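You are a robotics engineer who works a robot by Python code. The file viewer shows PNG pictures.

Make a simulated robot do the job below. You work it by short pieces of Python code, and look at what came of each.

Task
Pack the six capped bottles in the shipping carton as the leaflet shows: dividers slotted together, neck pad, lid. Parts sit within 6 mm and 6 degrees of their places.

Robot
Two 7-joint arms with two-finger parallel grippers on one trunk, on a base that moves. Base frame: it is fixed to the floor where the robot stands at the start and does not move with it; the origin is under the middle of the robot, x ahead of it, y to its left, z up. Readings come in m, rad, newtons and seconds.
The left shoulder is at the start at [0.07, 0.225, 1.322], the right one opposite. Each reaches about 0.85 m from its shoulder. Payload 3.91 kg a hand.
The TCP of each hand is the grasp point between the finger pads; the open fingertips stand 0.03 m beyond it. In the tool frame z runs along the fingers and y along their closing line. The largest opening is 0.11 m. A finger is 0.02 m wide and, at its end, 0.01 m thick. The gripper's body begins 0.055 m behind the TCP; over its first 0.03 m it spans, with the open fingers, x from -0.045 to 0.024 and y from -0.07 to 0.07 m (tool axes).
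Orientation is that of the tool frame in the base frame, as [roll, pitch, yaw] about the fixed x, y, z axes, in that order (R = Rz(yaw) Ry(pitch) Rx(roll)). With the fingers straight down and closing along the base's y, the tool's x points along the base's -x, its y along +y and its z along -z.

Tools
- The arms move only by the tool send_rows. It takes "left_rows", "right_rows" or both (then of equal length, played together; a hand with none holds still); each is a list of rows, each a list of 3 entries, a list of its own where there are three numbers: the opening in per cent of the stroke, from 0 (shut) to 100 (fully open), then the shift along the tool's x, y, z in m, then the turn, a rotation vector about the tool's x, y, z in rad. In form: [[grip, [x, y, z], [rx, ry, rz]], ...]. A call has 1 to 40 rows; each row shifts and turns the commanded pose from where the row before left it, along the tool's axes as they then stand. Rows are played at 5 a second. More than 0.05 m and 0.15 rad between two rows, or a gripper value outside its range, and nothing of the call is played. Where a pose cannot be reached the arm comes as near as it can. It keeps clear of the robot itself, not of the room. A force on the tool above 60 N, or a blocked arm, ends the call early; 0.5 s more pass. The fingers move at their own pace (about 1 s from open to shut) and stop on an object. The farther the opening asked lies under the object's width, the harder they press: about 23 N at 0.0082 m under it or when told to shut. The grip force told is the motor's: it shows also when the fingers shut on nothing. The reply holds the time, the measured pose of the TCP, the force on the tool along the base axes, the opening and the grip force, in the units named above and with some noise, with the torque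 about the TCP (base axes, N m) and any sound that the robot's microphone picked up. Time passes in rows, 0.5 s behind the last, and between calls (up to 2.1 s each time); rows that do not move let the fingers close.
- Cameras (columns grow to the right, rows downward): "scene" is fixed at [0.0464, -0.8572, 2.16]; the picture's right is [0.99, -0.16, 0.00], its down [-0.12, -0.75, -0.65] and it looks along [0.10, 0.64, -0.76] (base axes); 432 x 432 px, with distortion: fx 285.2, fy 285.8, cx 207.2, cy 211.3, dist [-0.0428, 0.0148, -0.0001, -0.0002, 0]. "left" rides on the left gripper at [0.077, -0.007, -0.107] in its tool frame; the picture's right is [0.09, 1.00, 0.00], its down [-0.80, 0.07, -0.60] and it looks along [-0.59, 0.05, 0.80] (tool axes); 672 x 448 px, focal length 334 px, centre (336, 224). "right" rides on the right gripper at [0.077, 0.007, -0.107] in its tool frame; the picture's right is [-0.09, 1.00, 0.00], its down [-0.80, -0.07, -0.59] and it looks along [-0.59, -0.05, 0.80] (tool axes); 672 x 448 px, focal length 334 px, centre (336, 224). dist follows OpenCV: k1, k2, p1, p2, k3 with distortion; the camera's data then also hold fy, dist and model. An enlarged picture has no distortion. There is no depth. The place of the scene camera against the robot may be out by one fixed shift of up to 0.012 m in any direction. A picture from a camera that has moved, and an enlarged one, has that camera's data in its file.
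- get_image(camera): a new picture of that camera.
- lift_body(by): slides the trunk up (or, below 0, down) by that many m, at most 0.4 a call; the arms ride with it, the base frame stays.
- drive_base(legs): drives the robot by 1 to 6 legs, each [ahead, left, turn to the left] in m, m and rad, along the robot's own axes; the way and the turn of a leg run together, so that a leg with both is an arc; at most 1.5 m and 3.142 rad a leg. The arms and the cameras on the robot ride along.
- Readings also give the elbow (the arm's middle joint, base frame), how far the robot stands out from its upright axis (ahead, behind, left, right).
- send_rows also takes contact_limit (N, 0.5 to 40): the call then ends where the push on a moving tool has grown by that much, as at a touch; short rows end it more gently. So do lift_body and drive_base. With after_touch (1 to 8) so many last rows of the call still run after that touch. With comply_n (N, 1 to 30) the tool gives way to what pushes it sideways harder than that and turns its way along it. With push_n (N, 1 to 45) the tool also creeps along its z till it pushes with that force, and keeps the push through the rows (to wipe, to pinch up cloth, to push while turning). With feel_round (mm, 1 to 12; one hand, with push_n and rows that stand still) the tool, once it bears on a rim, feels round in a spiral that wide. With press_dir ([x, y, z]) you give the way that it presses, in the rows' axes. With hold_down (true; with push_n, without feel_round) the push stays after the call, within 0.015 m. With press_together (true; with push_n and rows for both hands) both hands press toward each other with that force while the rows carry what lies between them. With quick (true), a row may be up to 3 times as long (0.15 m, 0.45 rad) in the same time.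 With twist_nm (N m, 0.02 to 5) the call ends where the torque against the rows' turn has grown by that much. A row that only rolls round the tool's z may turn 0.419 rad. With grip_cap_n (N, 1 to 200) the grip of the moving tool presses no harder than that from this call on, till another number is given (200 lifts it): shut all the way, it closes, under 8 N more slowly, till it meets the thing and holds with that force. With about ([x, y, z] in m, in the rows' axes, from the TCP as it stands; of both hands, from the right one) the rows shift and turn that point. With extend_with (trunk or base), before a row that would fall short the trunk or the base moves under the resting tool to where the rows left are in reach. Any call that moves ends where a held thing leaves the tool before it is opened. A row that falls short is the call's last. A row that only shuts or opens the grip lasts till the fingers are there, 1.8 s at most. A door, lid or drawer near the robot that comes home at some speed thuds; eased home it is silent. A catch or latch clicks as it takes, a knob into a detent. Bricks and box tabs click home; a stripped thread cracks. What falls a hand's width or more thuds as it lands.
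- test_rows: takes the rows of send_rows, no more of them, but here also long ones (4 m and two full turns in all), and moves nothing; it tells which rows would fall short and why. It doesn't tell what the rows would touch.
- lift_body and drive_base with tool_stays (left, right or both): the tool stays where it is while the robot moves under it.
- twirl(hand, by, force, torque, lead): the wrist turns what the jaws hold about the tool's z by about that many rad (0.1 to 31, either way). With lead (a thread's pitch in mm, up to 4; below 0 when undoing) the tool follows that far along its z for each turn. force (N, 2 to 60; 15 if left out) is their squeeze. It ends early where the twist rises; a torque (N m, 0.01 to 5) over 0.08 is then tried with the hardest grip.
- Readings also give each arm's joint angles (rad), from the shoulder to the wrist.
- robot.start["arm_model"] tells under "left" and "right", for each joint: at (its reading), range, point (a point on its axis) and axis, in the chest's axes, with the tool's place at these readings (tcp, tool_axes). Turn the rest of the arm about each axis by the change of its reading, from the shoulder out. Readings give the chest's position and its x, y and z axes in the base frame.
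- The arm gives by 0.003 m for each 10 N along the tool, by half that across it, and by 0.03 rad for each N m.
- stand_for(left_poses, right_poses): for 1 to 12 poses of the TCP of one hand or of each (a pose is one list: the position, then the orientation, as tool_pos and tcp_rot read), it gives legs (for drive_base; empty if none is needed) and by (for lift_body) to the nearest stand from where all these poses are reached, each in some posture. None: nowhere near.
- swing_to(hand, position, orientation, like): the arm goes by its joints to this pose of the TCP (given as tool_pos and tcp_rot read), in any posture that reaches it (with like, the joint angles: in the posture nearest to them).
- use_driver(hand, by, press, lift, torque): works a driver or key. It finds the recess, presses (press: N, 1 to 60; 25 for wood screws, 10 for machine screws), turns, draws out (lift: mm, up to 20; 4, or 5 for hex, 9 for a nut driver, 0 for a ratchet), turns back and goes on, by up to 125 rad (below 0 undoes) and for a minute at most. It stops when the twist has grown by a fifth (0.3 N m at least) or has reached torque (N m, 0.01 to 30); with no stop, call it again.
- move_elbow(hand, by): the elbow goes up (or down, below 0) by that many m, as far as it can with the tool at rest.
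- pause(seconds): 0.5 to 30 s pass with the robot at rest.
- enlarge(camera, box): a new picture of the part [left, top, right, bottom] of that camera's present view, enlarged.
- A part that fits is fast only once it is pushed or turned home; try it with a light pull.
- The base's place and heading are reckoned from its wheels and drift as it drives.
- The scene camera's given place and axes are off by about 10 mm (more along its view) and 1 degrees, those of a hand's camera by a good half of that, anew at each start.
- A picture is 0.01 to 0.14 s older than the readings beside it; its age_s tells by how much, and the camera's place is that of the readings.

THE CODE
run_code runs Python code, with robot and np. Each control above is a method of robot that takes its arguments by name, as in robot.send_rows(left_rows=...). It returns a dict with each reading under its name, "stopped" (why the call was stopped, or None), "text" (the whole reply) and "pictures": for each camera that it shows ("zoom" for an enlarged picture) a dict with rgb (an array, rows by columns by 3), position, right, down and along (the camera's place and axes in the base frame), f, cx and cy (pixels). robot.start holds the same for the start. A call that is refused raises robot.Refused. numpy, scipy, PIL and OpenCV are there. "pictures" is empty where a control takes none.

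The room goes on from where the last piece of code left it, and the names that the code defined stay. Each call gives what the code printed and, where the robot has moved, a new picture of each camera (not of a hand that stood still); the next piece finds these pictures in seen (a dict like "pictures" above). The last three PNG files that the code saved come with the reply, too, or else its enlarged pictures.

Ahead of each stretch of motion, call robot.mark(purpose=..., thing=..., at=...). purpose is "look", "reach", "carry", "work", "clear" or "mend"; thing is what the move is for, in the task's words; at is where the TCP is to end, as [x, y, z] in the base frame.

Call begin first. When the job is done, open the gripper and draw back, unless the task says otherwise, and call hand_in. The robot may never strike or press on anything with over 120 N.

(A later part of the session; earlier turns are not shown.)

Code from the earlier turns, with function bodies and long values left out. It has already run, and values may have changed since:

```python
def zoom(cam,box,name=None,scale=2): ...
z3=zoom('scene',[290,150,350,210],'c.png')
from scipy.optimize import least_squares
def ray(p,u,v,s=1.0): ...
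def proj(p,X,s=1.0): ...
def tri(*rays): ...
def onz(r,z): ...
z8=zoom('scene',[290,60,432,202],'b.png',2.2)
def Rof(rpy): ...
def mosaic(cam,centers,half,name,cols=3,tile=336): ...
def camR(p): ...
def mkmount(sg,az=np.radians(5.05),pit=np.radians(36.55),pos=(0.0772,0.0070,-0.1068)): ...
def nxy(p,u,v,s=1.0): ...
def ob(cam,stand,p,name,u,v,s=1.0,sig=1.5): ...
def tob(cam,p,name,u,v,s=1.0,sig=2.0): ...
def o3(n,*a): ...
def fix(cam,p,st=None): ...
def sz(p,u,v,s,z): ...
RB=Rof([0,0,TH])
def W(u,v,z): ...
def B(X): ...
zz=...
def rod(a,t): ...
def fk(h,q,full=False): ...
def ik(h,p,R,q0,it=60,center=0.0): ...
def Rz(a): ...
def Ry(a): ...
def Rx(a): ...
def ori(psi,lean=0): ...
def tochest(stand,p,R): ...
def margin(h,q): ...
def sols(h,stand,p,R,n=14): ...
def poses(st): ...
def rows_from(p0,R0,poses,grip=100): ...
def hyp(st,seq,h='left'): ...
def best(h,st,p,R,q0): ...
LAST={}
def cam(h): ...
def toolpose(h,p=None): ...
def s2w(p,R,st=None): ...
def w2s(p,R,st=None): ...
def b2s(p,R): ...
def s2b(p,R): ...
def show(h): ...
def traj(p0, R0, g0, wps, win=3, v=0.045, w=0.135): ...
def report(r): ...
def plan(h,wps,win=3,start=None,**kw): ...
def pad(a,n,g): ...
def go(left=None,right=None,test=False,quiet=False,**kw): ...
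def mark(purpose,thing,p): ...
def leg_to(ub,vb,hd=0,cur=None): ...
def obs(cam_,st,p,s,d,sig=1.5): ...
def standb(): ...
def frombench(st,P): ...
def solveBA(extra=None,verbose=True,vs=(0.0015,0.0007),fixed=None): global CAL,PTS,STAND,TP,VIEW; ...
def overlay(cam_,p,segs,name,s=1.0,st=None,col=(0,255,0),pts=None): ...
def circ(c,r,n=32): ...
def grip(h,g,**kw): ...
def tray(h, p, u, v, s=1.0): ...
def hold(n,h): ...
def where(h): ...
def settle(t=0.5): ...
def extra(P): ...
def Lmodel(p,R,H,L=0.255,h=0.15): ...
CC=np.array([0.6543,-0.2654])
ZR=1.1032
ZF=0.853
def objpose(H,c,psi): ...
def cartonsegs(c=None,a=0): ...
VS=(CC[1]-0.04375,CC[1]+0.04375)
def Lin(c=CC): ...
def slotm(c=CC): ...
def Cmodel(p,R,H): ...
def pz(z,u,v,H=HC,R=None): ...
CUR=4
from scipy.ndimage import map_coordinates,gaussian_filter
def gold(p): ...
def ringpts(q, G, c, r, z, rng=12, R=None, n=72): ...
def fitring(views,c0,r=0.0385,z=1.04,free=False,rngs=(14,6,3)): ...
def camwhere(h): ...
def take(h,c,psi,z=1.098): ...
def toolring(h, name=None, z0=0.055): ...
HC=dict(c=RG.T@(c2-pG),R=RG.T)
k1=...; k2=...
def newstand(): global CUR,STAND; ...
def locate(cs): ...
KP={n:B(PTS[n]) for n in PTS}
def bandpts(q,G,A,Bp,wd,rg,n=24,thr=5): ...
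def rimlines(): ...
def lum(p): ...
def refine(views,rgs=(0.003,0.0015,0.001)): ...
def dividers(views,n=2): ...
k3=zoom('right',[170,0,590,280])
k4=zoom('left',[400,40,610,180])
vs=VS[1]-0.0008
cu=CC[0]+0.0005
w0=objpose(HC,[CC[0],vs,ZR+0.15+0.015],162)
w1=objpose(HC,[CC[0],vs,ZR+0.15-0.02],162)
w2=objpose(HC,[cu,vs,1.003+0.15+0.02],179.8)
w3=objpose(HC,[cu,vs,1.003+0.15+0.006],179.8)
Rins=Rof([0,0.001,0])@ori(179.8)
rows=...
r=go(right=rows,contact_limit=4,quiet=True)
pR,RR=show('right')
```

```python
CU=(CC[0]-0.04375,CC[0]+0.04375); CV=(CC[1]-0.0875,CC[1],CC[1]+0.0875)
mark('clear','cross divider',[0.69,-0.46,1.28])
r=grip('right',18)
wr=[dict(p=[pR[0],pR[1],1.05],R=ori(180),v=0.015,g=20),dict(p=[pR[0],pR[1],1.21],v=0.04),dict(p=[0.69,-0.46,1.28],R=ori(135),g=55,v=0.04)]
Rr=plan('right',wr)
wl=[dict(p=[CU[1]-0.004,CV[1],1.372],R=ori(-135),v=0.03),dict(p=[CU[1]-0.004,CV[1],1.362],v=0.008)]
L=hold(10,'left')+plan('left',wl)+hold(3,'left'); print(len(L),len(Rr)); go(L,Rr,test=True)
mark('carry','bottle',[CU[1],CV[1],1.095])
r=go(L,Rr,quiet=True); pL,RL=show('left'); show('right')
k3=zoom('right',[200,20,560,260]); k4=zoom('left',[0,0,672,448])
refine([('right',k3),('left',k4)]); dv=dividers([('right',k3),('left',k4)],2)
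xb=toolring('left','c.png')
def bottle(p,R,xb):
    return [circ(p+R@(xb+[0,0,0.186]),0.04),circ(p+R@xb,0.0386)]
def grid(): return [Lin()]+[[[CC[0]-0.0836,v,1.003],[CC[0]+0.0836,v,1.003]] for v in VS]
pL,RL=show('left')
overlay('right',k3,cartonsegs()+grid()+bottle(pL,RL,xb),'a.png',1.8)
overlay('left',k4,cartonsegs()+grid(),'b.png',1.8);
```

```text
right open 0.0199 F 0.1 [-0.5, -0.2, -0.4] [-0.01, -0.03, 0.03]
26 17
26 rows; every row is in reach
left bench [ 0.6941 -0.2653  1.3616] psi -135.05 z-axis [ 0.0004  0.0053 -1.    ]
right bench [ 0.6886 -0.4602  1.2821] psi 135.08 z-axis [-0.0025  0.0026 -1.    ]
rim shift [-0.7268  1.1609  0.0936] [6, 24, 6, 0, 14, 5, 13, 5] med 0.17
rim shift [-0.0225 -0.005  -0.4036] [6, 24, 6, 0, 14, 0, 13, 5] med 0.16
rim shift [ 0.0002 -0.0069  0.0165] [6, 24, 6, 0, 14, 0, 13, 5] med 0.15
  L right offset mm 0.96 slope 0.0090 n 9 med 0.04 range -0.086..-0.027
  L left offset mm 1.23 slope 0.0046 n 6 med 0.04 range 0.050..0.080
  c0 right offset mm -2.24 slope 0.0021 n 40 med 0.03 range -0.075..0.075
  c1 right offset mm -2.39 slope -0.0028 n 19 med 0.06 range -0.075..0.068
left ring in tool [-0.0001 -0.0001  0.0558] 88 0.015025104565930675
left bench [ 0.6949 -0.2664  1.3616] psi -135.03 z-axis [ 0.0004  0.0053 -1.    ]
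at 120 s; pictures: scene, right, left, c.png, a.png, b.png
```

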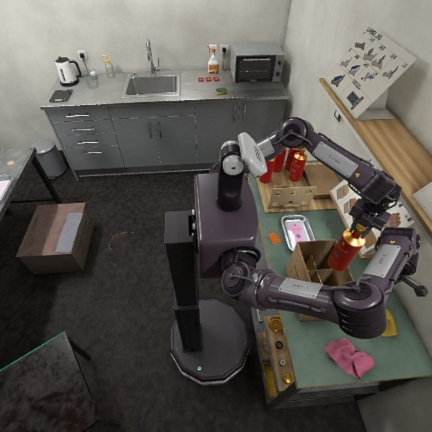

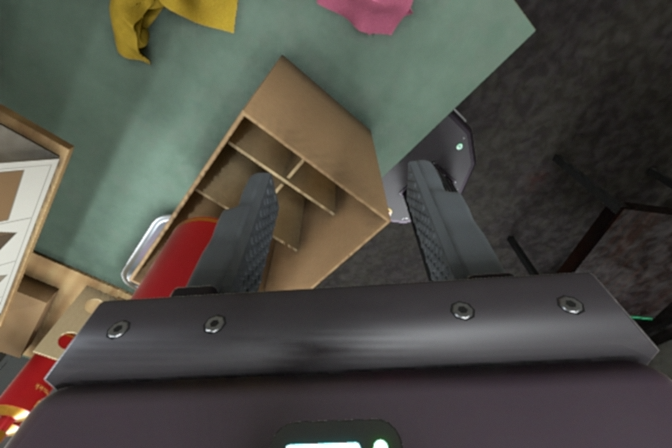

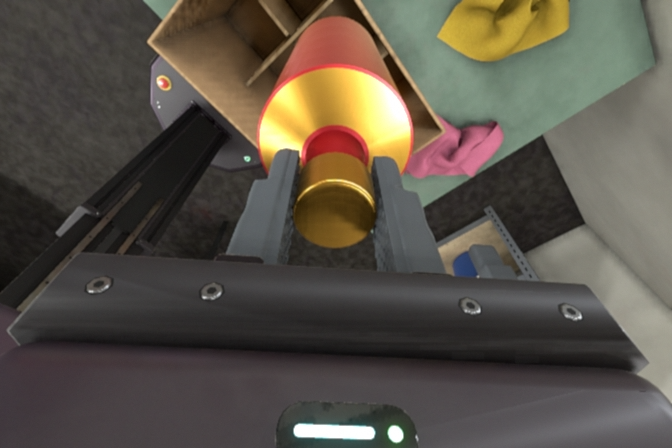

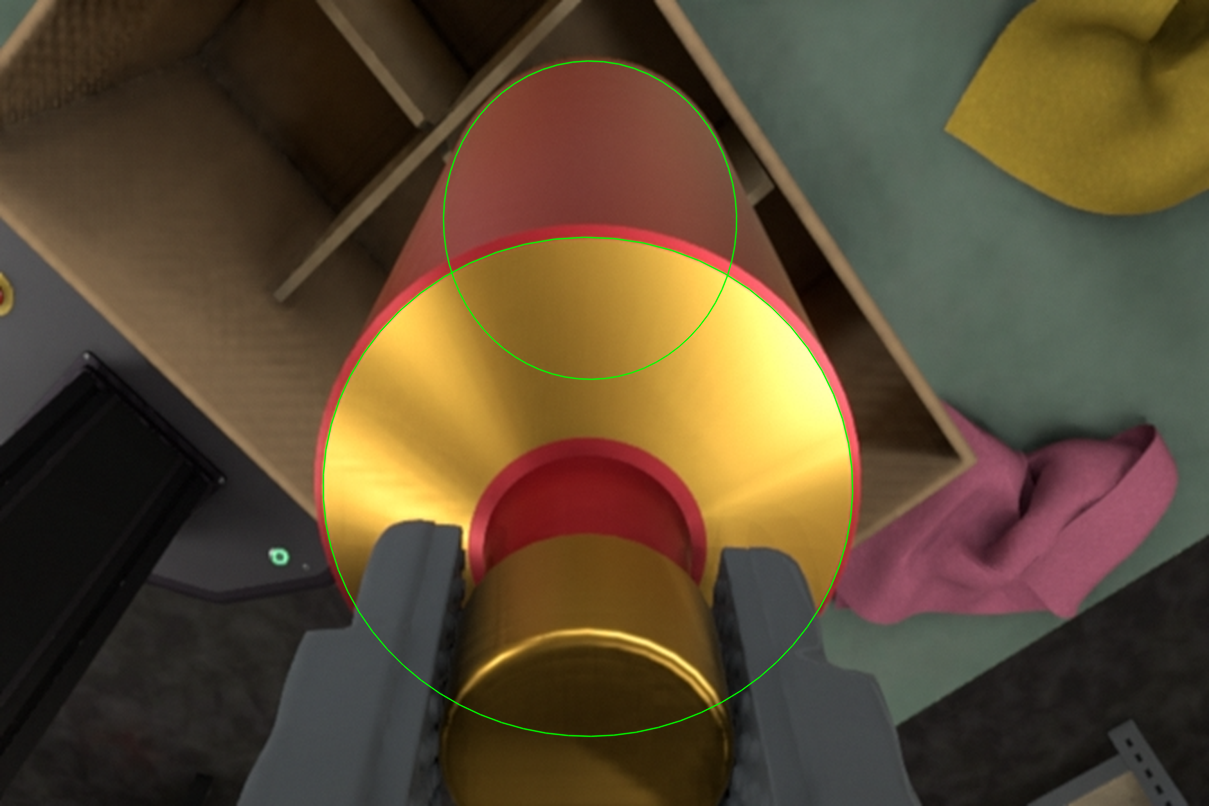

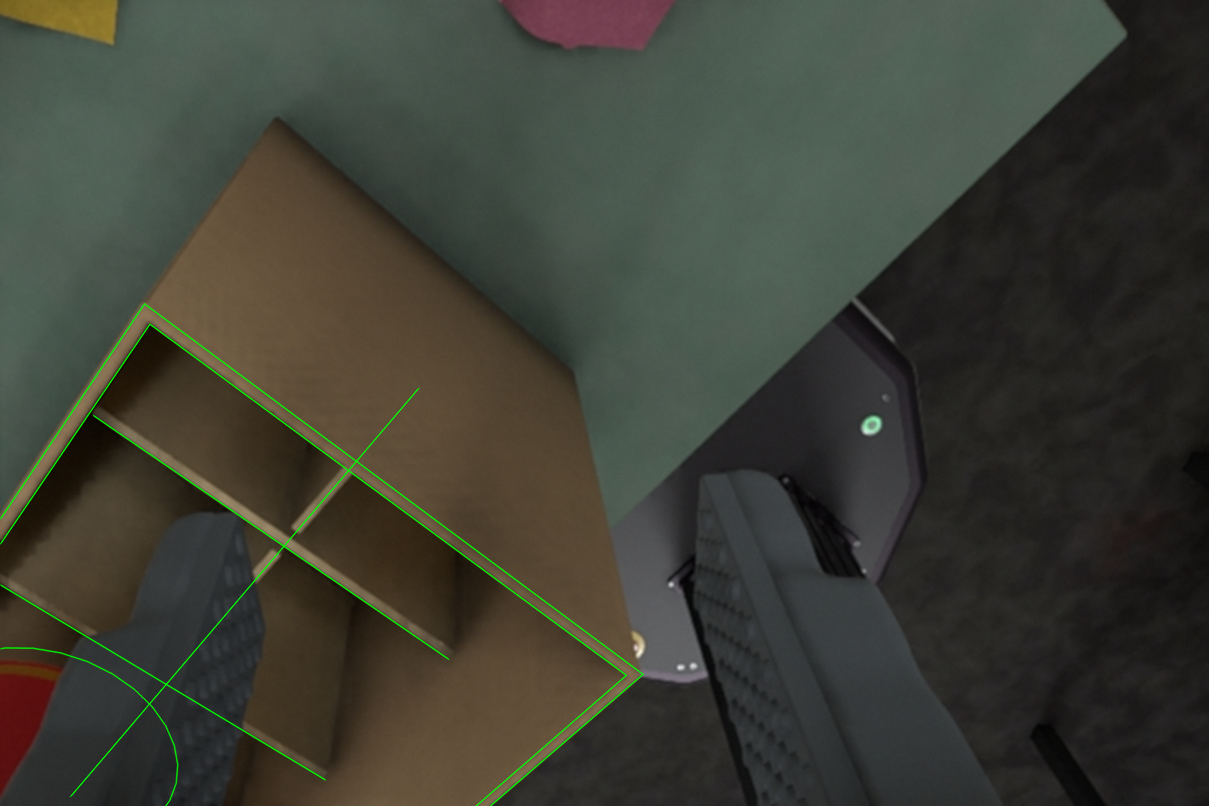

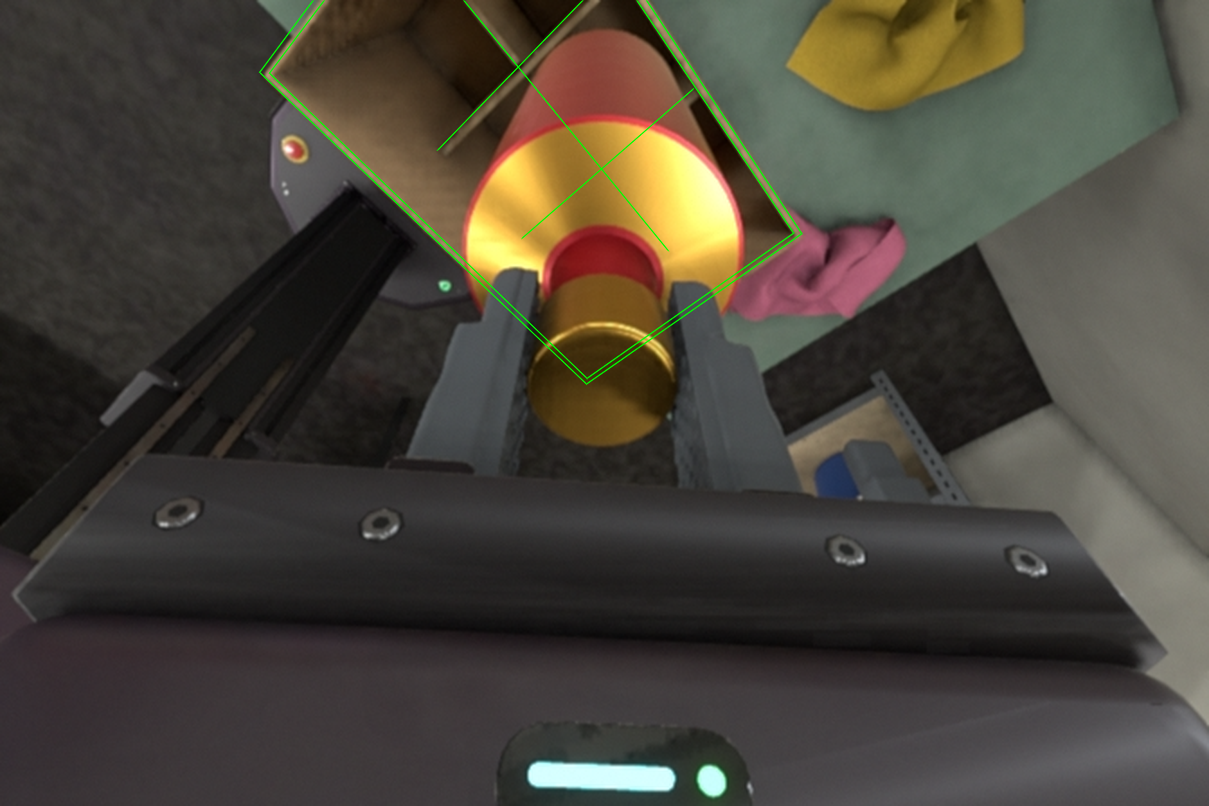

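```python
FOOT=0.186
def bpose(h,xb,c,zb,psi):
    R=ori(psi); return dict(p=np.r_[c[:2],zb]-R@(xb*[1,1,0]+[0,0,xb[2]+FOOT]),R=R)
def foot(h,xb,cw=False):
    p,R=camwhere(h) if cw else where(h); return p+R@(xb+[0,0,FOOT])
cell=np.array([CC[0]+0.0442,CC[1]-0.0027])
w1=bpose('left',xb,cell+[-0.004,0],ZR-0.015,-135); w2=bpose('left',xb,cell,1.03,-135); w3=bpose('left',xb,cell,1.010,-135)
r=go(left=plan('left',[dict(**w1,v=0.013),dict(**w2,v=0.02),dict(**w3,v=0.01)])+hold(2,'left'),quiet=True); print(r['left_force'])
pL,RL=show('left'); print(foot('left',xb),foot('left',xb,True),cell)
k3=zoom('right',[170,90,350,210]); k4=zoom('left',[190,0,490,200])
dv=dividers([('right',k3),('left',k4)],2)
pc,Rc=camwhere('left')
overlay('right',k3,cartonsegs()+grid()+bottle(pL,RL,xb),'a.png',1.8)
overlay('left',k4,cartonsegs()+grid()+bottle(pc,Rc,xb),'b.png',1.8);
```

```text
[-0.4, -0.4, -5.4]
left bench [ 0.6979 -0.2684  1.2529] psi -135.00 z-axis [-0.0008 -0.0011 -1.    ]
[ 0.6976 -0.2687  1.0111] [ 0.6983 -0.269   1.0116] [ 0.6985 -0.2681]
  L right offset mm 0.79 slope 0.0101 n 9 med 0.03 range -0.086..-0.027
  L left offset mm 1.82 slope 0.0083 n 10 med 0.03 range 0.027..0.091
  c0 right offset mm -2.26 slope 0.0023 n 35 med 0.04 range -0.056..0.075
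  c1 left offset mm -4.30 slope 0.0001 n 16 med 0.05 range -0.075..0.056
at 123 s; pictures: scene, left, a.png, b.png
```

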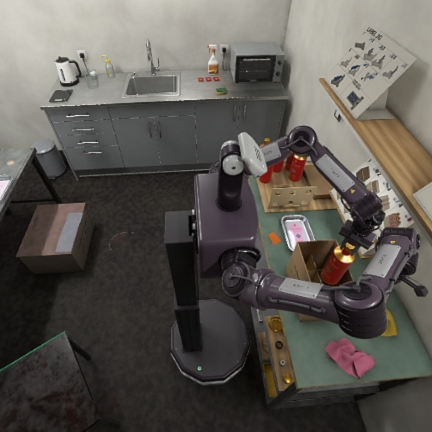

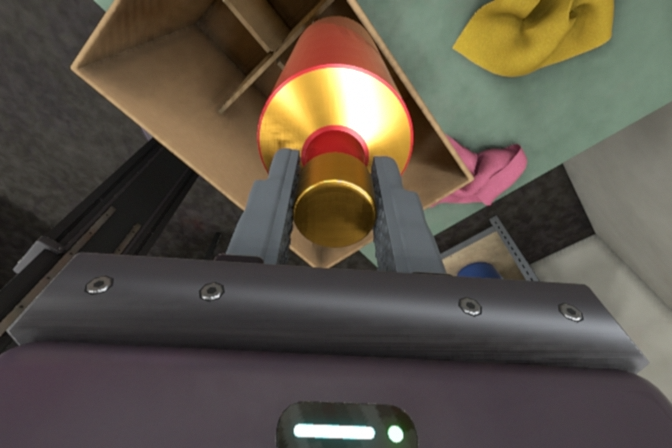

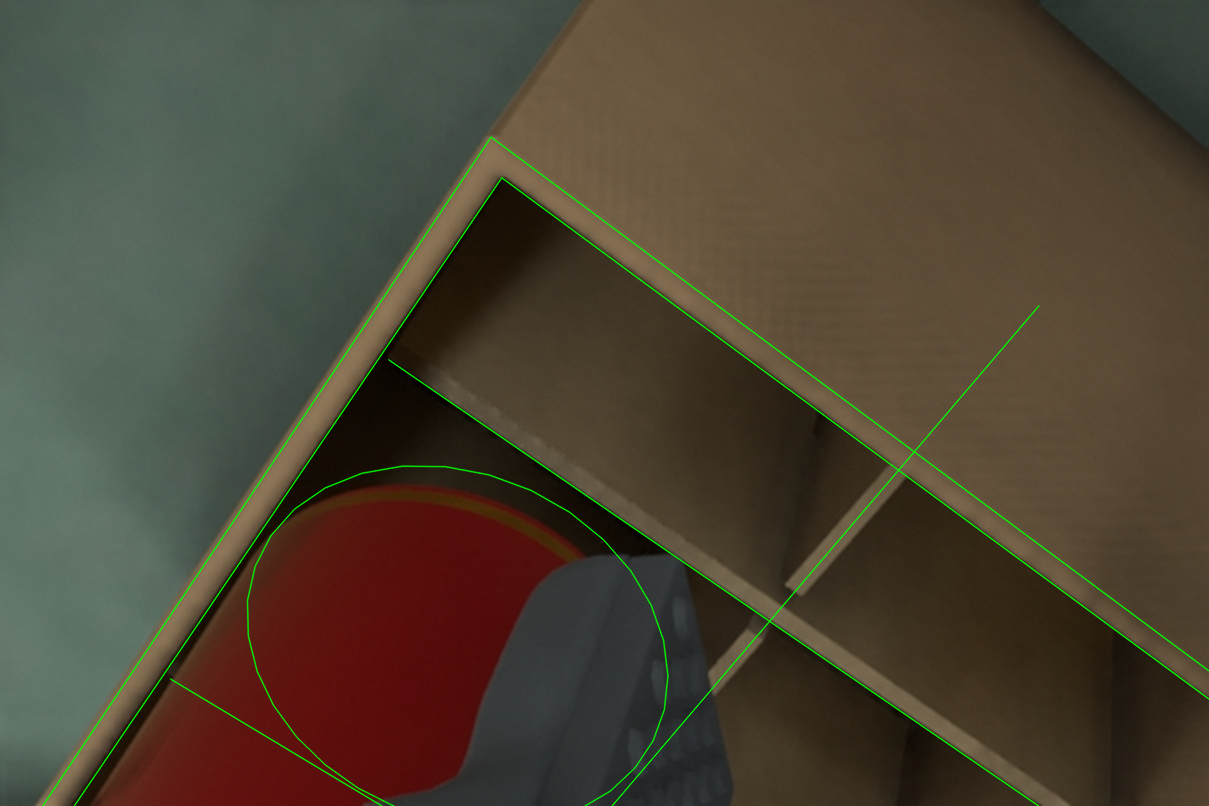

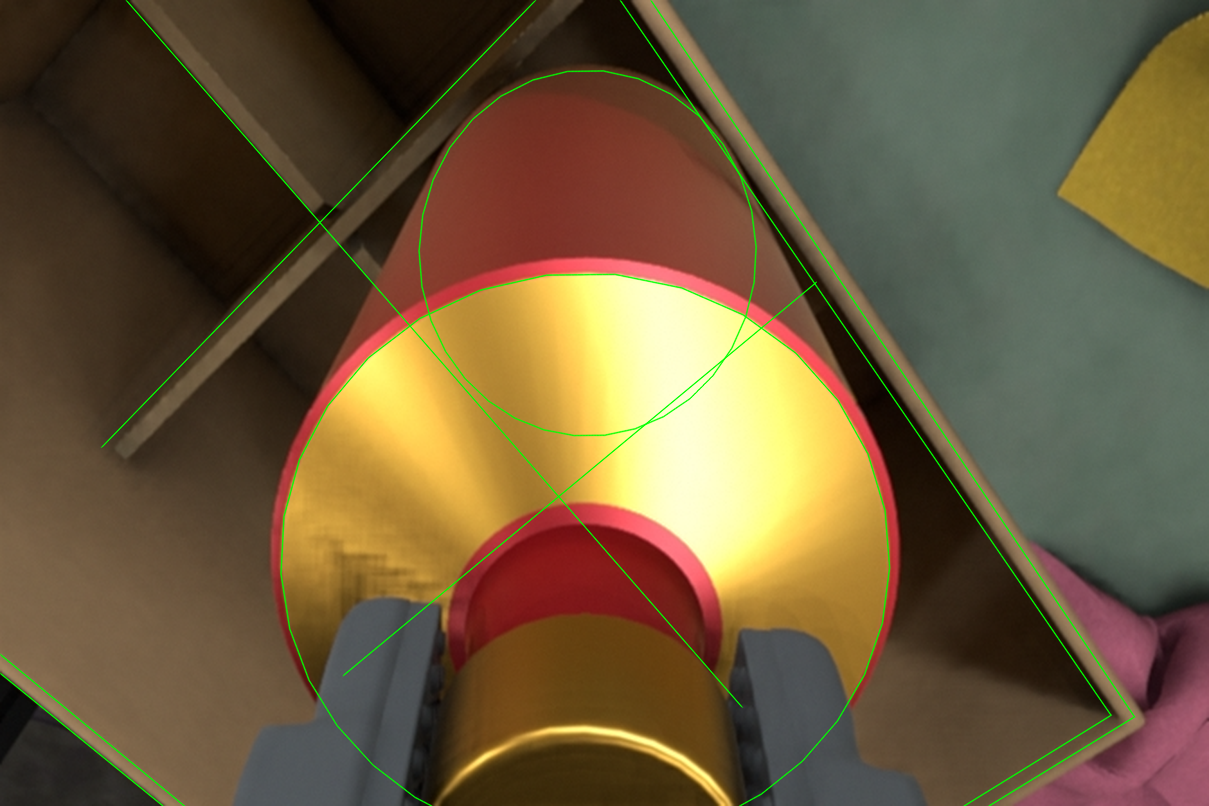

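```python
pL,RL=where('left')
t=pL+[0,-0.0015,0]
r=go(left=plan('left',[dict(p=t+[0,0,-0.003],v=0.003),dict(p=t+[0,0,-0.028],v=0.005)],win=1),contact_limit=3,quiet=True); print(r['left_force'],foot('left',xb))
if not r.get('stopped'):
    pL,RL=where('left'); f=foot('left',xb)
    r=go(left=plan('left',[dict(p=pL+[0,0.001,ZF+0.010-f[2]],v=0.016)],win=2),quiet=True); print(r['left_force'],foot('left',xb))
    if not r.get('stopped'):
        pL,RL=where('left')
        r=go(left=plan('left',[dict(p=pL+[0,0,-0.016],v=0.003)],win=1),contact_limit=4,quiet=True); print(r['left_force'],foot('left',xb))
toolring('left','a.png');
```

```text
[0.4, 0.2, -6.5] [ 0.6981 -0.2702  0.9835]
[0.4, 0.8, -5.9] [ 0.6989 -0.2696  0.8617]
STOPPED stopped in row 7 (left hand): the force on the tool changed by as much as was asked; the commanded pose now lies on the row's line, as far along as the tool got
  time_s 129.5
  left_tool_pos [0.6423, -0.3667, 1.0948]
  left_tcp_rot [-3.14, 0.002, 0.642]
  left_force [-0.7, 0.5, -4.5]
  left_torque [-0.01, 0.0, -0.02]
  left_opening 0.0313
  left_gripper_force 21.9
  left_joint angles [1.813, -0.084, -2.224, 1.229, -0.995, 0.44, 0.574]
  left_elbow [0.5046, -0.1324, 1.4835]
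  right_tool_pos [0.6066, -0.5535, 1.2822]
  right_tcp_rot [-3.141, 0.004, -0.927]
  right_force [-0.2, -0.8, -0.2]
  right_torque [-0.03, 0.01, 0.02]
  right_opening 0.0609
  right_gripper_force 0.0
  right_joint angles [2.286, 0.6, -2.225, 1.639, -1.326, 0.555, 0.133]
  right_elbow [0.3378, -0.6799, 1.5857]
  left joints allow a turn about the tool's z of [3.84, -2.793]
  robot x, y, heading [0.1196, -0.2626, -0.143]
  chest position [0.127, -0.2678, 1.4264]
  stops so far 1, the hardest at 67 N
  stopped in row 7 (left hand) the force on the tool changed by as much as was asked; the commanded pose now lies on the row's line, as far along as the tool got
[-0.7, 0.5, -4.5] [ 0.6989 -0.27    0.8523]
left ring in tool [-0.0002 -0.0002  0.0559] 72 0.007615037619302517
at 130 s; pictures: scene, left, a.png
```

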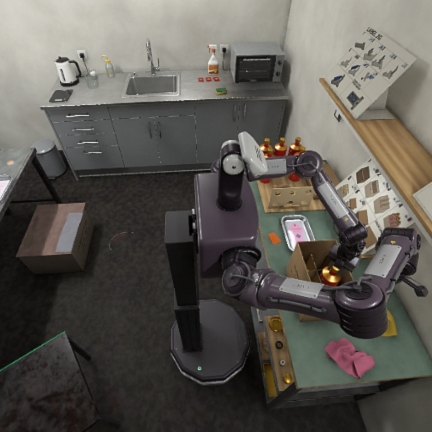

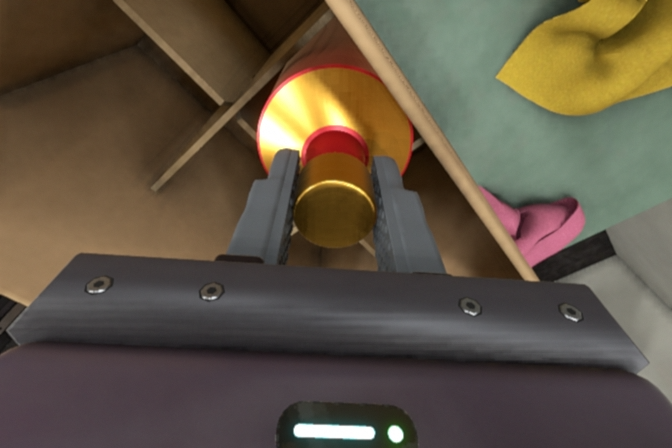

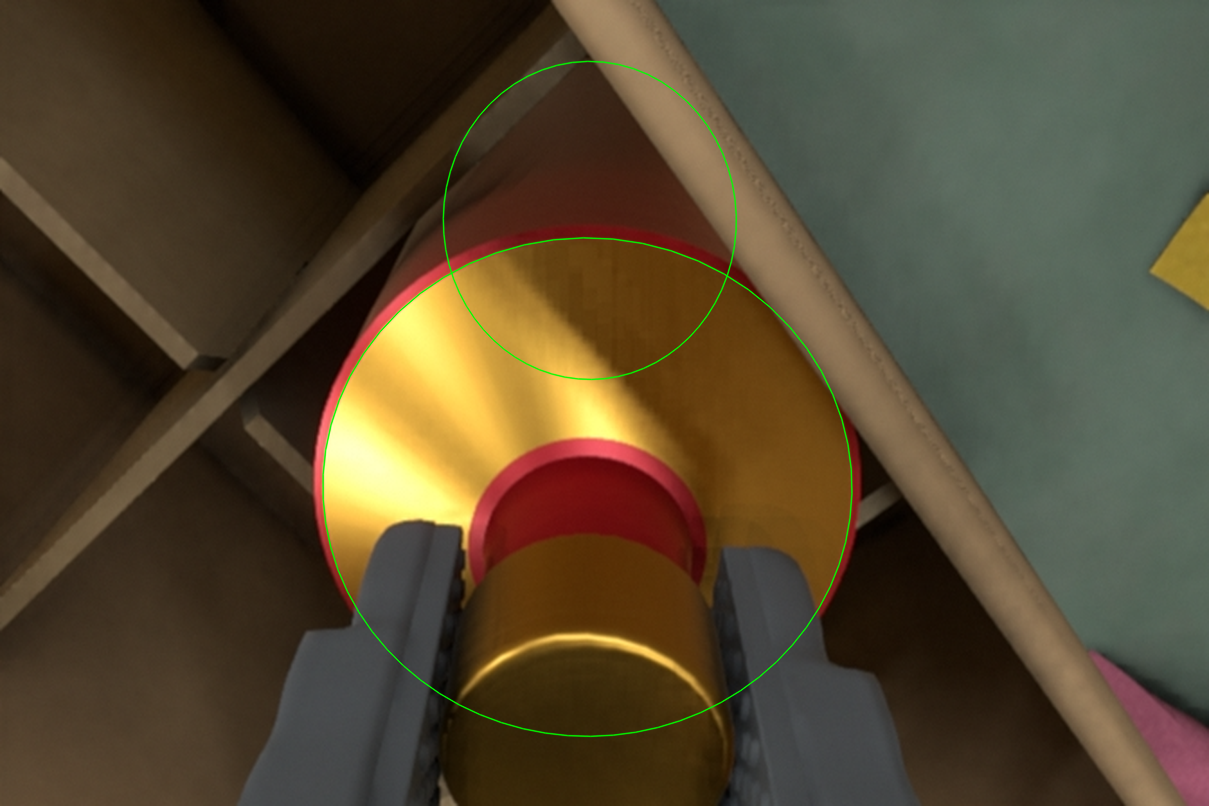

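```python
k3=zoom('right',[170,80,410,240]); k5=zoom('scene',[285,235,365,315])
st_keep=STAND[CUR].copy()
refine([('right',k3)]); dv=dividers([('right',k3)],2)
print('ring right',fitring([('right',k3,None)],[0.699,-0.269],0.0386,1.0388,rngs=(20,6,3)),'nominal',CU[1],CV[1])
print('ring scene',fitring([('scene',k5,0)],[0.699,-0.269],0.0386,1.0388,rngs=(8,4,2)))
overlay('right',k3,cartonsegs()+grid()+[circ([CU[1],CV[1],1.0388],0.0386)],'a.png',1.8)
overlay('scene',k5,cartonsegs()+grid()+[circ([CU[1],CV[1],1.0388],0.0386)],'b.png',2.4);
STAND[CUR]=st_keep
```

```text
rim shift [ 0.8313 -0.9706 -3.8732] [12, 24, 2, 0] med 0.05
rim shift [ 0.0046  0.0115 -0.1575] [12, 24, 2, 0] med 0.08
rim shift [-0.0037 -0.0012 -0.0232] [12, 24, 2, 0] med 0.0
  L right offset mm 0.32 slope 0.0090 n 9 med 0.03 range -0.086..-0.027
  c0 right offset mm -2.31 slope 0.0032 n 35 med 0.04 range -0.075..0.072
ring right (array([ 0.698 , -0.2684,  0.0386,  1.0388]), 16, np.float64(0.09967966731588146)) nominal 0.69805 -0.2654
ring scene (array([ 0.6975, -0.2677,  0.0386,  1.0388]), 40, np.float64(0.34743105923990686))
at 130 s; pictures: a.png, b.png
```

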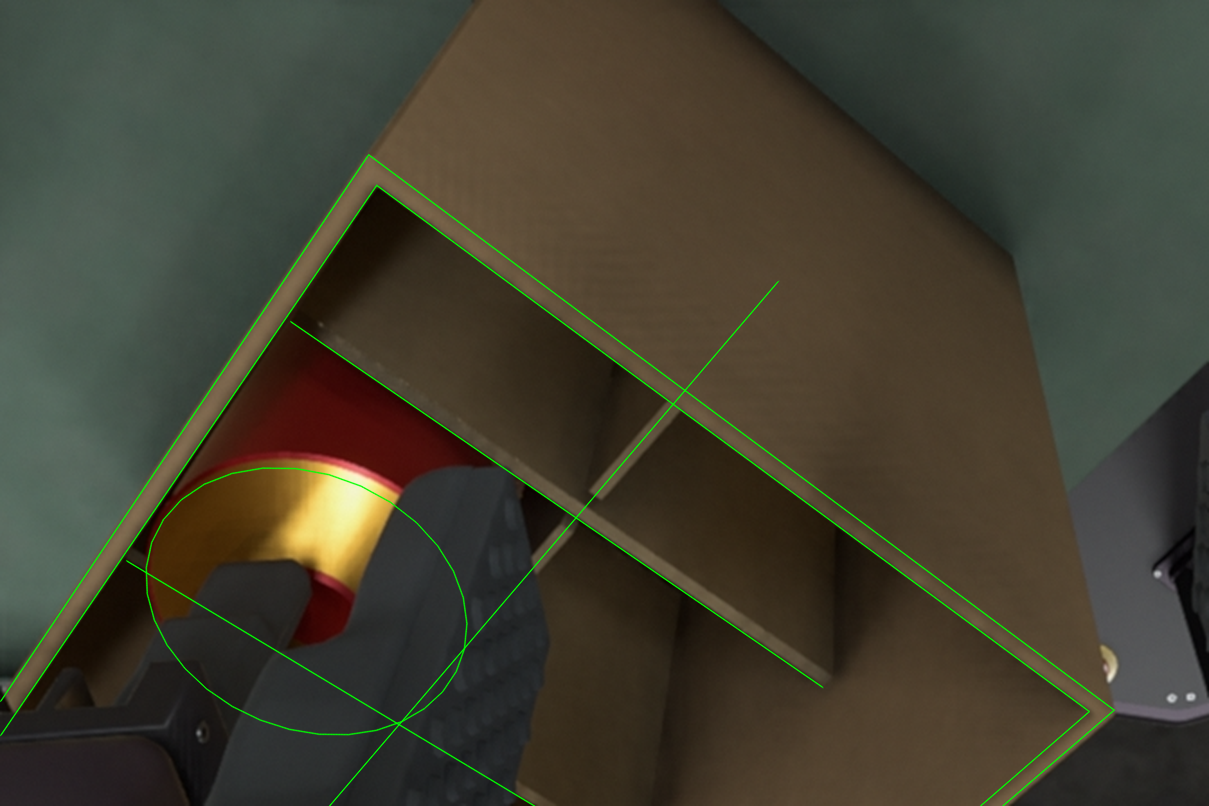

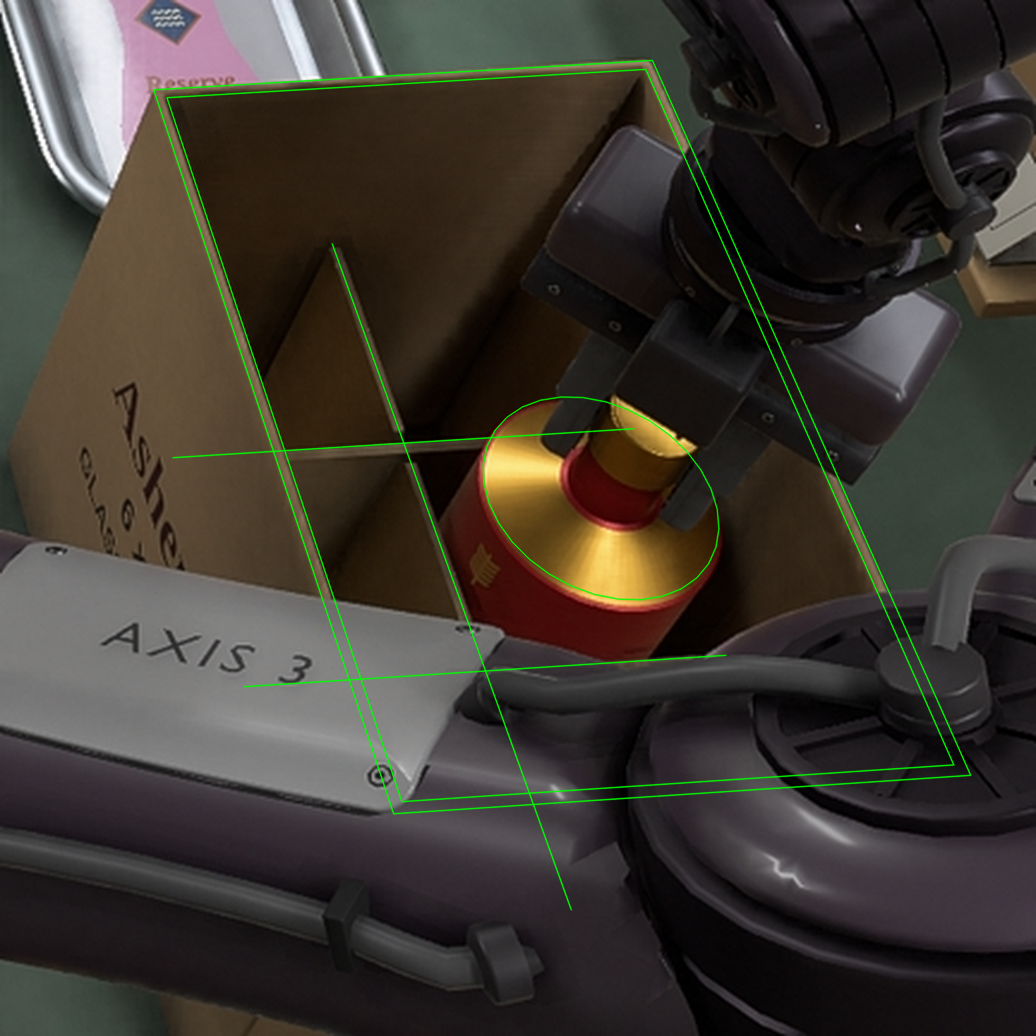

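```python
pL,RL=where('left')
mark('work','bottle',pL+[0,0.0035,0])
r=go(left=plan('left',[dict(p=pL+[0,0.001,0.0015],t=1),dict(p=pL+[0,0.004,0.0012],t=2),dict(p=pL+[0,0.0037,-0.001],t=1)],win=1),quiet=True); print(r['left_force'],foot('left',xb))
mark('clear','bottle',[0.61,-0.17,1.2])
r=grip('left',44)
pL,RL=where('left')
r=go(left=plan('left',[dict(p=pL+[0,0,0.075],v=0.025),dict(p=[0.62,-0.17,1.22],R=ori(-135),g=55,v=0.035)])+hold(1,'left'),quiet=True); show('left')
k3=zoom('right',[170,80,410,280]); k4=zoom('left',[200,0,672,280])
refine([('right',k3),('left',k4)]); dv=dividers([('right',k3),('left',k4)],2)
print('ring',fitring([('right',k3,None),('left',k4,None)],[0.699,-0.266],0.0386,1.0388,rngs=(20,6,3)),'nominal',CU[1],CV[1])
overlay('left',k4,cartonsegs()+grid()+[circ([CU[1],CV[1],1.0388],0.0386)],'a.png',1.8);
```

```text
[1.1, -0.2, -3.3] [ 0.6984 -0.2672  0.8525]
left open 0.0481 F 0.1 [0.3, -1.5, -0.5] [0.0, 0.0, -0.02]
left bench [ 0.6192 -0.166   1.2198] psi -135.13 z-axis [ 0.0012 -0.0046 -1.    ]
rim shift [ 1.4234 -0.6421 -3.8233] [20, 24, 10, 0, 18, 14, 15, 13] med 0.57
rim shift [0.4395 0.0036 0.6142] [20, 24, 10, 0, 0, 15, 0, 13] med 0.21
rim shift [0.0152 0.0004 0.2869] [20, 24, 10, 0, 2, 15, 0, 13] med 0.22
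  L right offset mm 0.61 slope 0.0094 n 9 med 0.03 range -0.086..-0.027
  L left offset mm -3.12 slope 0.0101 n 38 med 0.04 range -0.115..0.115
  c0 right offset mm -2.24 slope 0.0043 n 39 med 0.03 range -0.075..0.072
  c0 left offset mm -0.35 slope 0.0028 n 12 med 0.04 range -0.033..0.010
  c1 right offset mm -2.04 slope 0.0144 n 10 med 0.04 range -0.075..-0.041
  c1 left offset mm -0.41 slope 0.0152 n 28 med 0.05 range -0.075..0.072
ring (array([ 0.6956, -0.2637,  0.0386,  1.0388]), 30, np.float64(0.16257704112105156)) nominal 0.69805 -0.2654
at 136 s; pictures: scene, left, a.png
```

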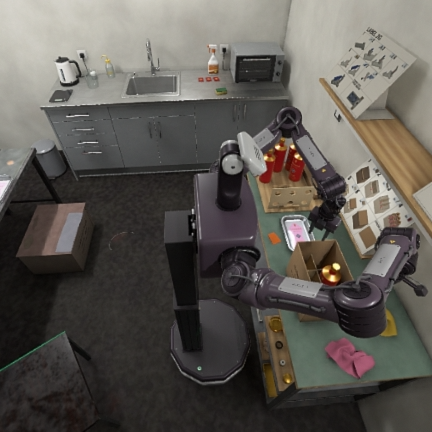

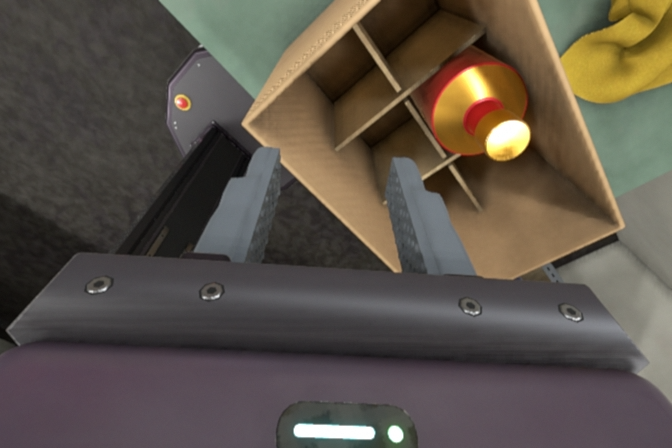

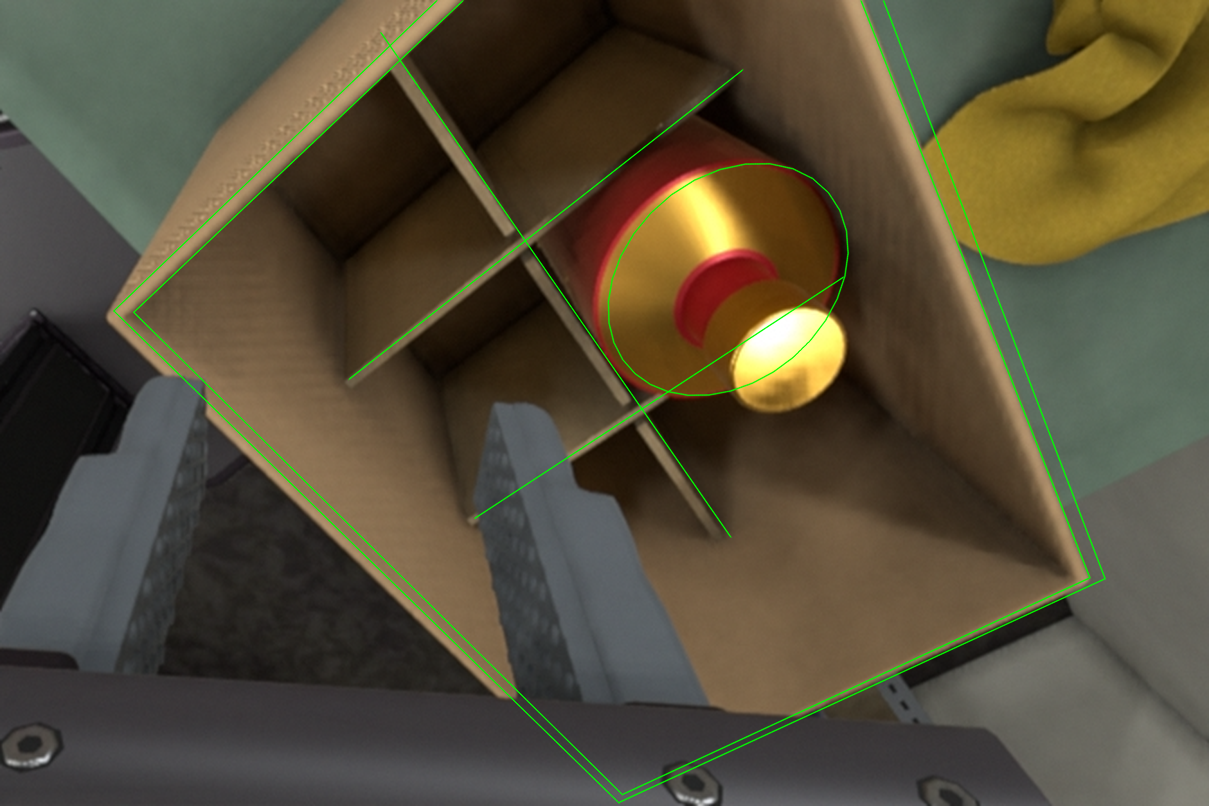

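```python
def survey(h,p,rings=(),rgs=(0.005,0.002,0.001)):
    import io,contextlib
    with contextlib.redirect_stdout(io.StringIO()) as f: refine([(h,p)],rgs)
    L=f.getvalue().strip().split('\n'); print(h,L[0],'|',L[-1])
    d=dividers([(h,p)],2)
    for c in rings:
        try:
            x,n,m=fitring([(h,p,None)],c,0.0386,1.0388,rngs=(20,6,3)); print('  ring off mm',np.round((x[:2]-c)*1000,1),n,round(m,2))
        except Exception as e: print('  ring not seen',c)
    return d
survey('left',k4,[np.array([CU[1],CV[1]])]); survey('right',k3,[np.array([CU[1],CV[1]])])
print(standb())
mark('reach','bottles',[0.62,0.67,1.22])
r=robot.drive_base(legs=[leg_to(0.17,0.585)]); report(r); settle(); show('left'); show('right')
t1=cam('left'); t2=cam('right')
```

```text
left rim shift [-3.5639  0.6275  1.8076] [18, 15, 15, 13] med 0.27 | rim shift [-0.004   0.08   -0.3492] [19, 13, 15, 14] med 0.21
  L left offset mm 0.47 slope 0.0107 n 38 med 0.04 range -0.115..0.115
  c0 left offset mm -1.03 slope 0.0036 n 12 med 0.03 range -0.029..0.014
  c1 left offset mm -1.16 slope 0.0142 n 29 med 0.07 range -0.075..0.075
  ring off mm [1.1 1. ] 29 0.2
right rim shift [ 3.5831 -0.8484 -0.7671] [20, 24, 9, 0] med 0.1 | rim shift [0.0048 0.0042 0.0154] [20, 24, 10, 0] med 0.1
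  L right offset mm 0.65 slope 0.0099 n 9 med 0.03 range -0.086..-0.027
  c0 right offset mm -2.08 slope 0.0040 n 39 med 0.05 range -0.075..0.072
  c1 right offset mm -1.98 slope 0.0129 n 10 med 0.05 range -0.075..-0.041
  ring off mm [0.7 0.4] 10 0.0
(np.float64(0.16511431052871833), np.float64(-0.24173353467531397), np.float64(0.16083027146387252), np.float64(1.4256))
  time_s 140.1
  left_tool_pos [0.6967, 0.5508, 1.22]
  left_tcp_rot [3.134, 0.005, 0.633]
  left_force [0.2, -0.3, -0.3]
  left_torque [0.01, 0.03, -0.01]
  left_opening 0.0484
  left_gripper_force 0.0
  left_joint angles [2.161, 0.386, -2.086, 1.864, -1.145, 0.436, 0.642]
  left_elbow [0.5907, 0.814, 1.5769]
  right_tool_pos [0.7194, 0.2492, 1.2829]
  right_tcp_rot [3.14, 0.001, -0.938]
  right_force [-0.4, 0.3, 0.0]
  right_torque [0.03, 0.04, 0.02]
  right_opening 0.0609
  right_gripper_force 0.1
  right_joint angles [2.286, 0.597, -2.225, 1.634, -1.328, 0.559, 0.129]
  right_elbow [0.4501, 0.1265, 1.5846]
  robot x, y, heading [0.2354, 0.5411, -0.151]
  chest position [0.2429, 0.5411, 1.4252]
  stops so far 1, the hardest at 67 N
left bench [0.6172 0.6433 1.2197] psi -135.52 z-axis [ 0.0018 -0.0052 -1.    ]
right bench [0.6839 0.3492 1.2823] psi 134.62 z-axis [-0.0018  0.0021 -1.    ]
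at 141 s; pictures: scene, right, left
```

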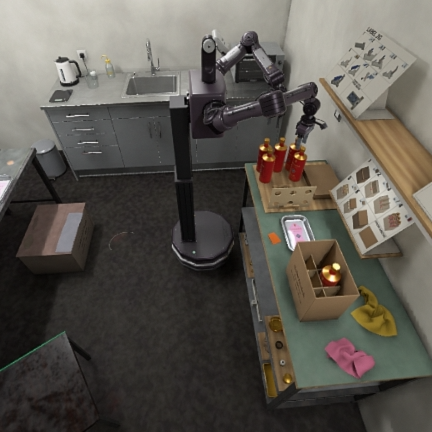

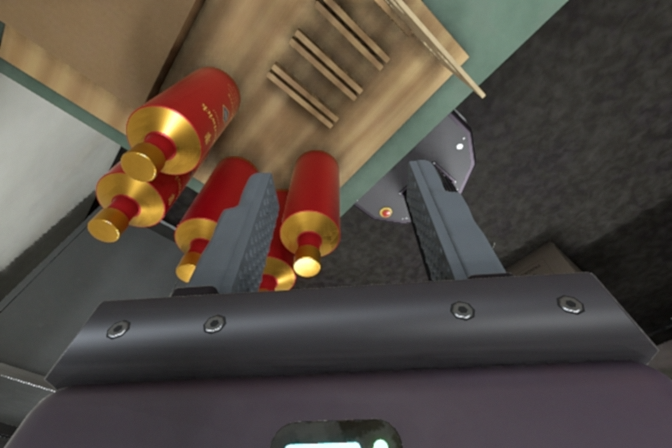

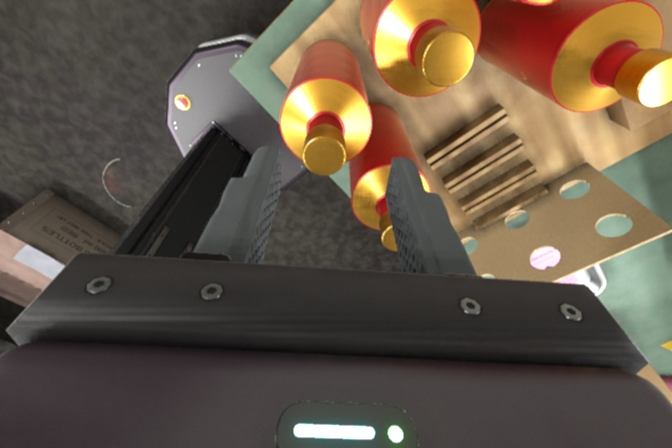

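```python
def still(rows,n=2): return rows+[[rows[-1][0],[0,0,0],[0,0,0]] for _ in range(n)]
newstand()
locate([('right',t2,1,KP['cap20'],139,166),('right',t2,1,KP['cap21'],104,229),('right',t2,1,KP['cap00'],307,266),('left',t1,1,KP['cap01'],324,156),('left',t1,1,KP['cap11'],447,57)])
a=zoom('left',[250,0,520,180]); b=zoom('right',[80,80,380,280])
bl=fitring([('left',a,None)],KP['cap01'],0.0386,1.043,rngs=(25,6,3)); br=fitring([('right',b,None)],KP['cap20'],0.0386,1.043,rngs=(25,6,3)); print(bl,br)
show('left');show('right'); print(standb())
L=hold(4,'left')+plan('left',[dict(p=[*bl[0][:2],1.18],R=ori(-135),v=0.015,g=55),dict(p=[*bl[0][:2],1.145],v=0.015)])
Rr=plan('right',[dict(p=[*br[0][:2],1.19],R=ori(135),v=0.035),dict(p=[*br[0][:2],1.145],v=0.018)])
go(L,still(Rr),test=True)
```

```text
stand 6 [0.0165 0.0052 0.0498] res mm [ 0.1  0.3 -0.   2.   0.1  0.6  1.1 -0.7  1.7  0.7]
(array([0.5873, 0.6368, 0.0386, 1.043 ]), 56, np.float64(0.008642879665364533)) (array([0.7879, 0.5375, 0.0386, 1.043 ]), 41, np.float64(0.037803877885433934))
left bench [0.6154 0.658  1.2197] psi -134.73 z-axis [ 0.0019 -0.0052 -1.    ]
right bench [0.6862 0.3649 1.2823] psi 135.41 z-axis [-0.0018  0.002  -1.    ]
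(np.float64(0.16245096491208455), np.float64(0.5754707729926315), np.float64(0.7866234618030133), np.float64(1.4241999999999997))
14 rows; every row is in reach
at 141 s; pictures: scene, 328_zoom.png, 329_zoom.png
```

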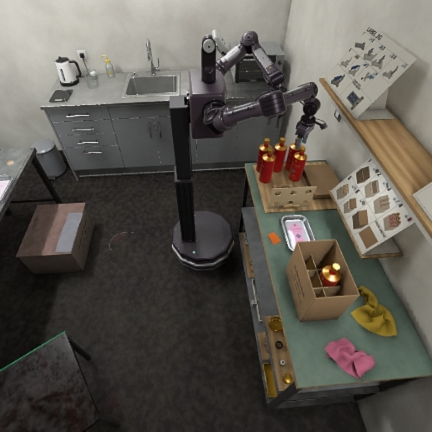

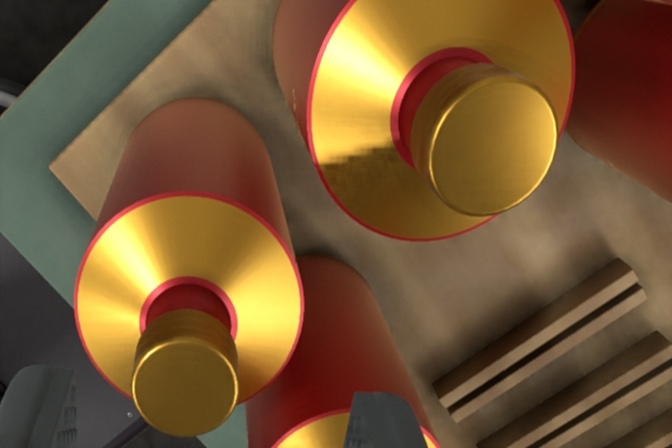

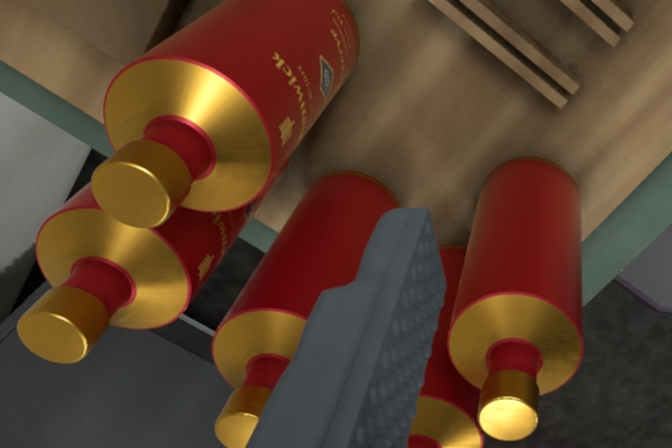

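```python
qs=fix('scene',z8)
def onu(r,u):
    o,d=B(r[0]),B(r[1]); return o+d*(u-o[0])/d[0]
print('bench back',B(sz(z3,513,147,2,0.8495)),'ledge back',B(sz(zz,331,427,1,1.011)),'ledge front',KP['ledge'])
for u in (1.07,1.08):
    P=[onu(ray(qs,*uv,2.2),u) for uv in [(640,316),(700,385),(945,635)]]; z=np.mean([p[2] for p in P]); print(u,np.array(P))
    print(' front top',[B(onz(ray(qs,*uv,2.2),z)) for uv in [(201,139),(433,430),(800,930)]],'left end',B(onz(ray(qs,228,135,2.2),z)))
    fu=B(onz(ray(qs,433,430,2.2),z))[0]
    print(' front lower',onu(ray(qs,194,155,2.2),fu),'lamp',[onu(ray(qs,265,280,2.2),fu+d) for d in (0,0.02,0.05)],'dark thing',onu(ray(qs,325,425,2.2),u))
a=zoom('scene',[300,70,372,142],'a.png',2.3)
for z in (1.098,1.145,1.2):
    q,e=best('right',standb(),[0.788,0.5375,z],ori(135),np.array(LAST['right_joint angles'])); p,R,P,A=fk('right',q,True); print(z,e,frombench(standb(),P[3:6]))
```

```text
bench back [1.0714 0.721  0.8495] ledge back [ 1.0781 -0.1829  1.011 ] ledge front [0.8749 0.2603 1.0115]
1.07 [[1.07   0.3806 1.4512]
 [1.07   0.2901 1.4481]
 [1.07   0.0013 1.4509]]
 front top [array([0.8462, 0.6972, 1.4501]), array([0.8573, 0.2452, 1.4501]), array([ 0.8529, -0.227 ,  1.4501])] left end [0.8714 0.7027 1.4501]
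 front lower [0.8573 0.7254 1.4236] lamp [array([0.8573, 0.5353, 1.408 ]), array([0.8773, 0.5728, 1.3878]), array([0.9073, 0.629 , 1.3575])] dark thing [1.07   0.7263 1.1507]
1.08 [[1.08   0.3935 1.4439]
 [1.08   0.302  1.4407]
 [1.08   0.0102 1.4435]]
 front top [array([0.8538, 0.7134, 1.4427]), array([0.8651, 0.2567, 1.4427]), array([ 0.8606, -0.2206,  1.4427])] left end [0.8793 0.719  1.4427]
 front lower [0.8651 0.742  1.4159] lamp [array([0.8651, 0.5498, 1.4002]), array([0.8851, 0.5873, 1.38  ]), array([0.9151, 0.6435, 1.3497])] dark thing [1.08   0.7429 1.1401]
1.098 3.515875951845487e-06 [[0.5351 0.4028 1.4382]
 [0.7558 0.562  1.3511]
 [0.788  0.5376 1.288 ]]
1.145 2.4543257130472225e-06 [[0.5323 0.3972 1.4733]
 [0.7511 0.5634 1.3949]
 [0.788  0.5376 1.335 ]]
1.2 2.3644985733841775e-06 [[0.5232 0.3983 1.5113]
 [0.7444 0.5661 1.4439]
 [0.788  0.5376 1.39  ]]
at 141 s; pictures: a.png
```

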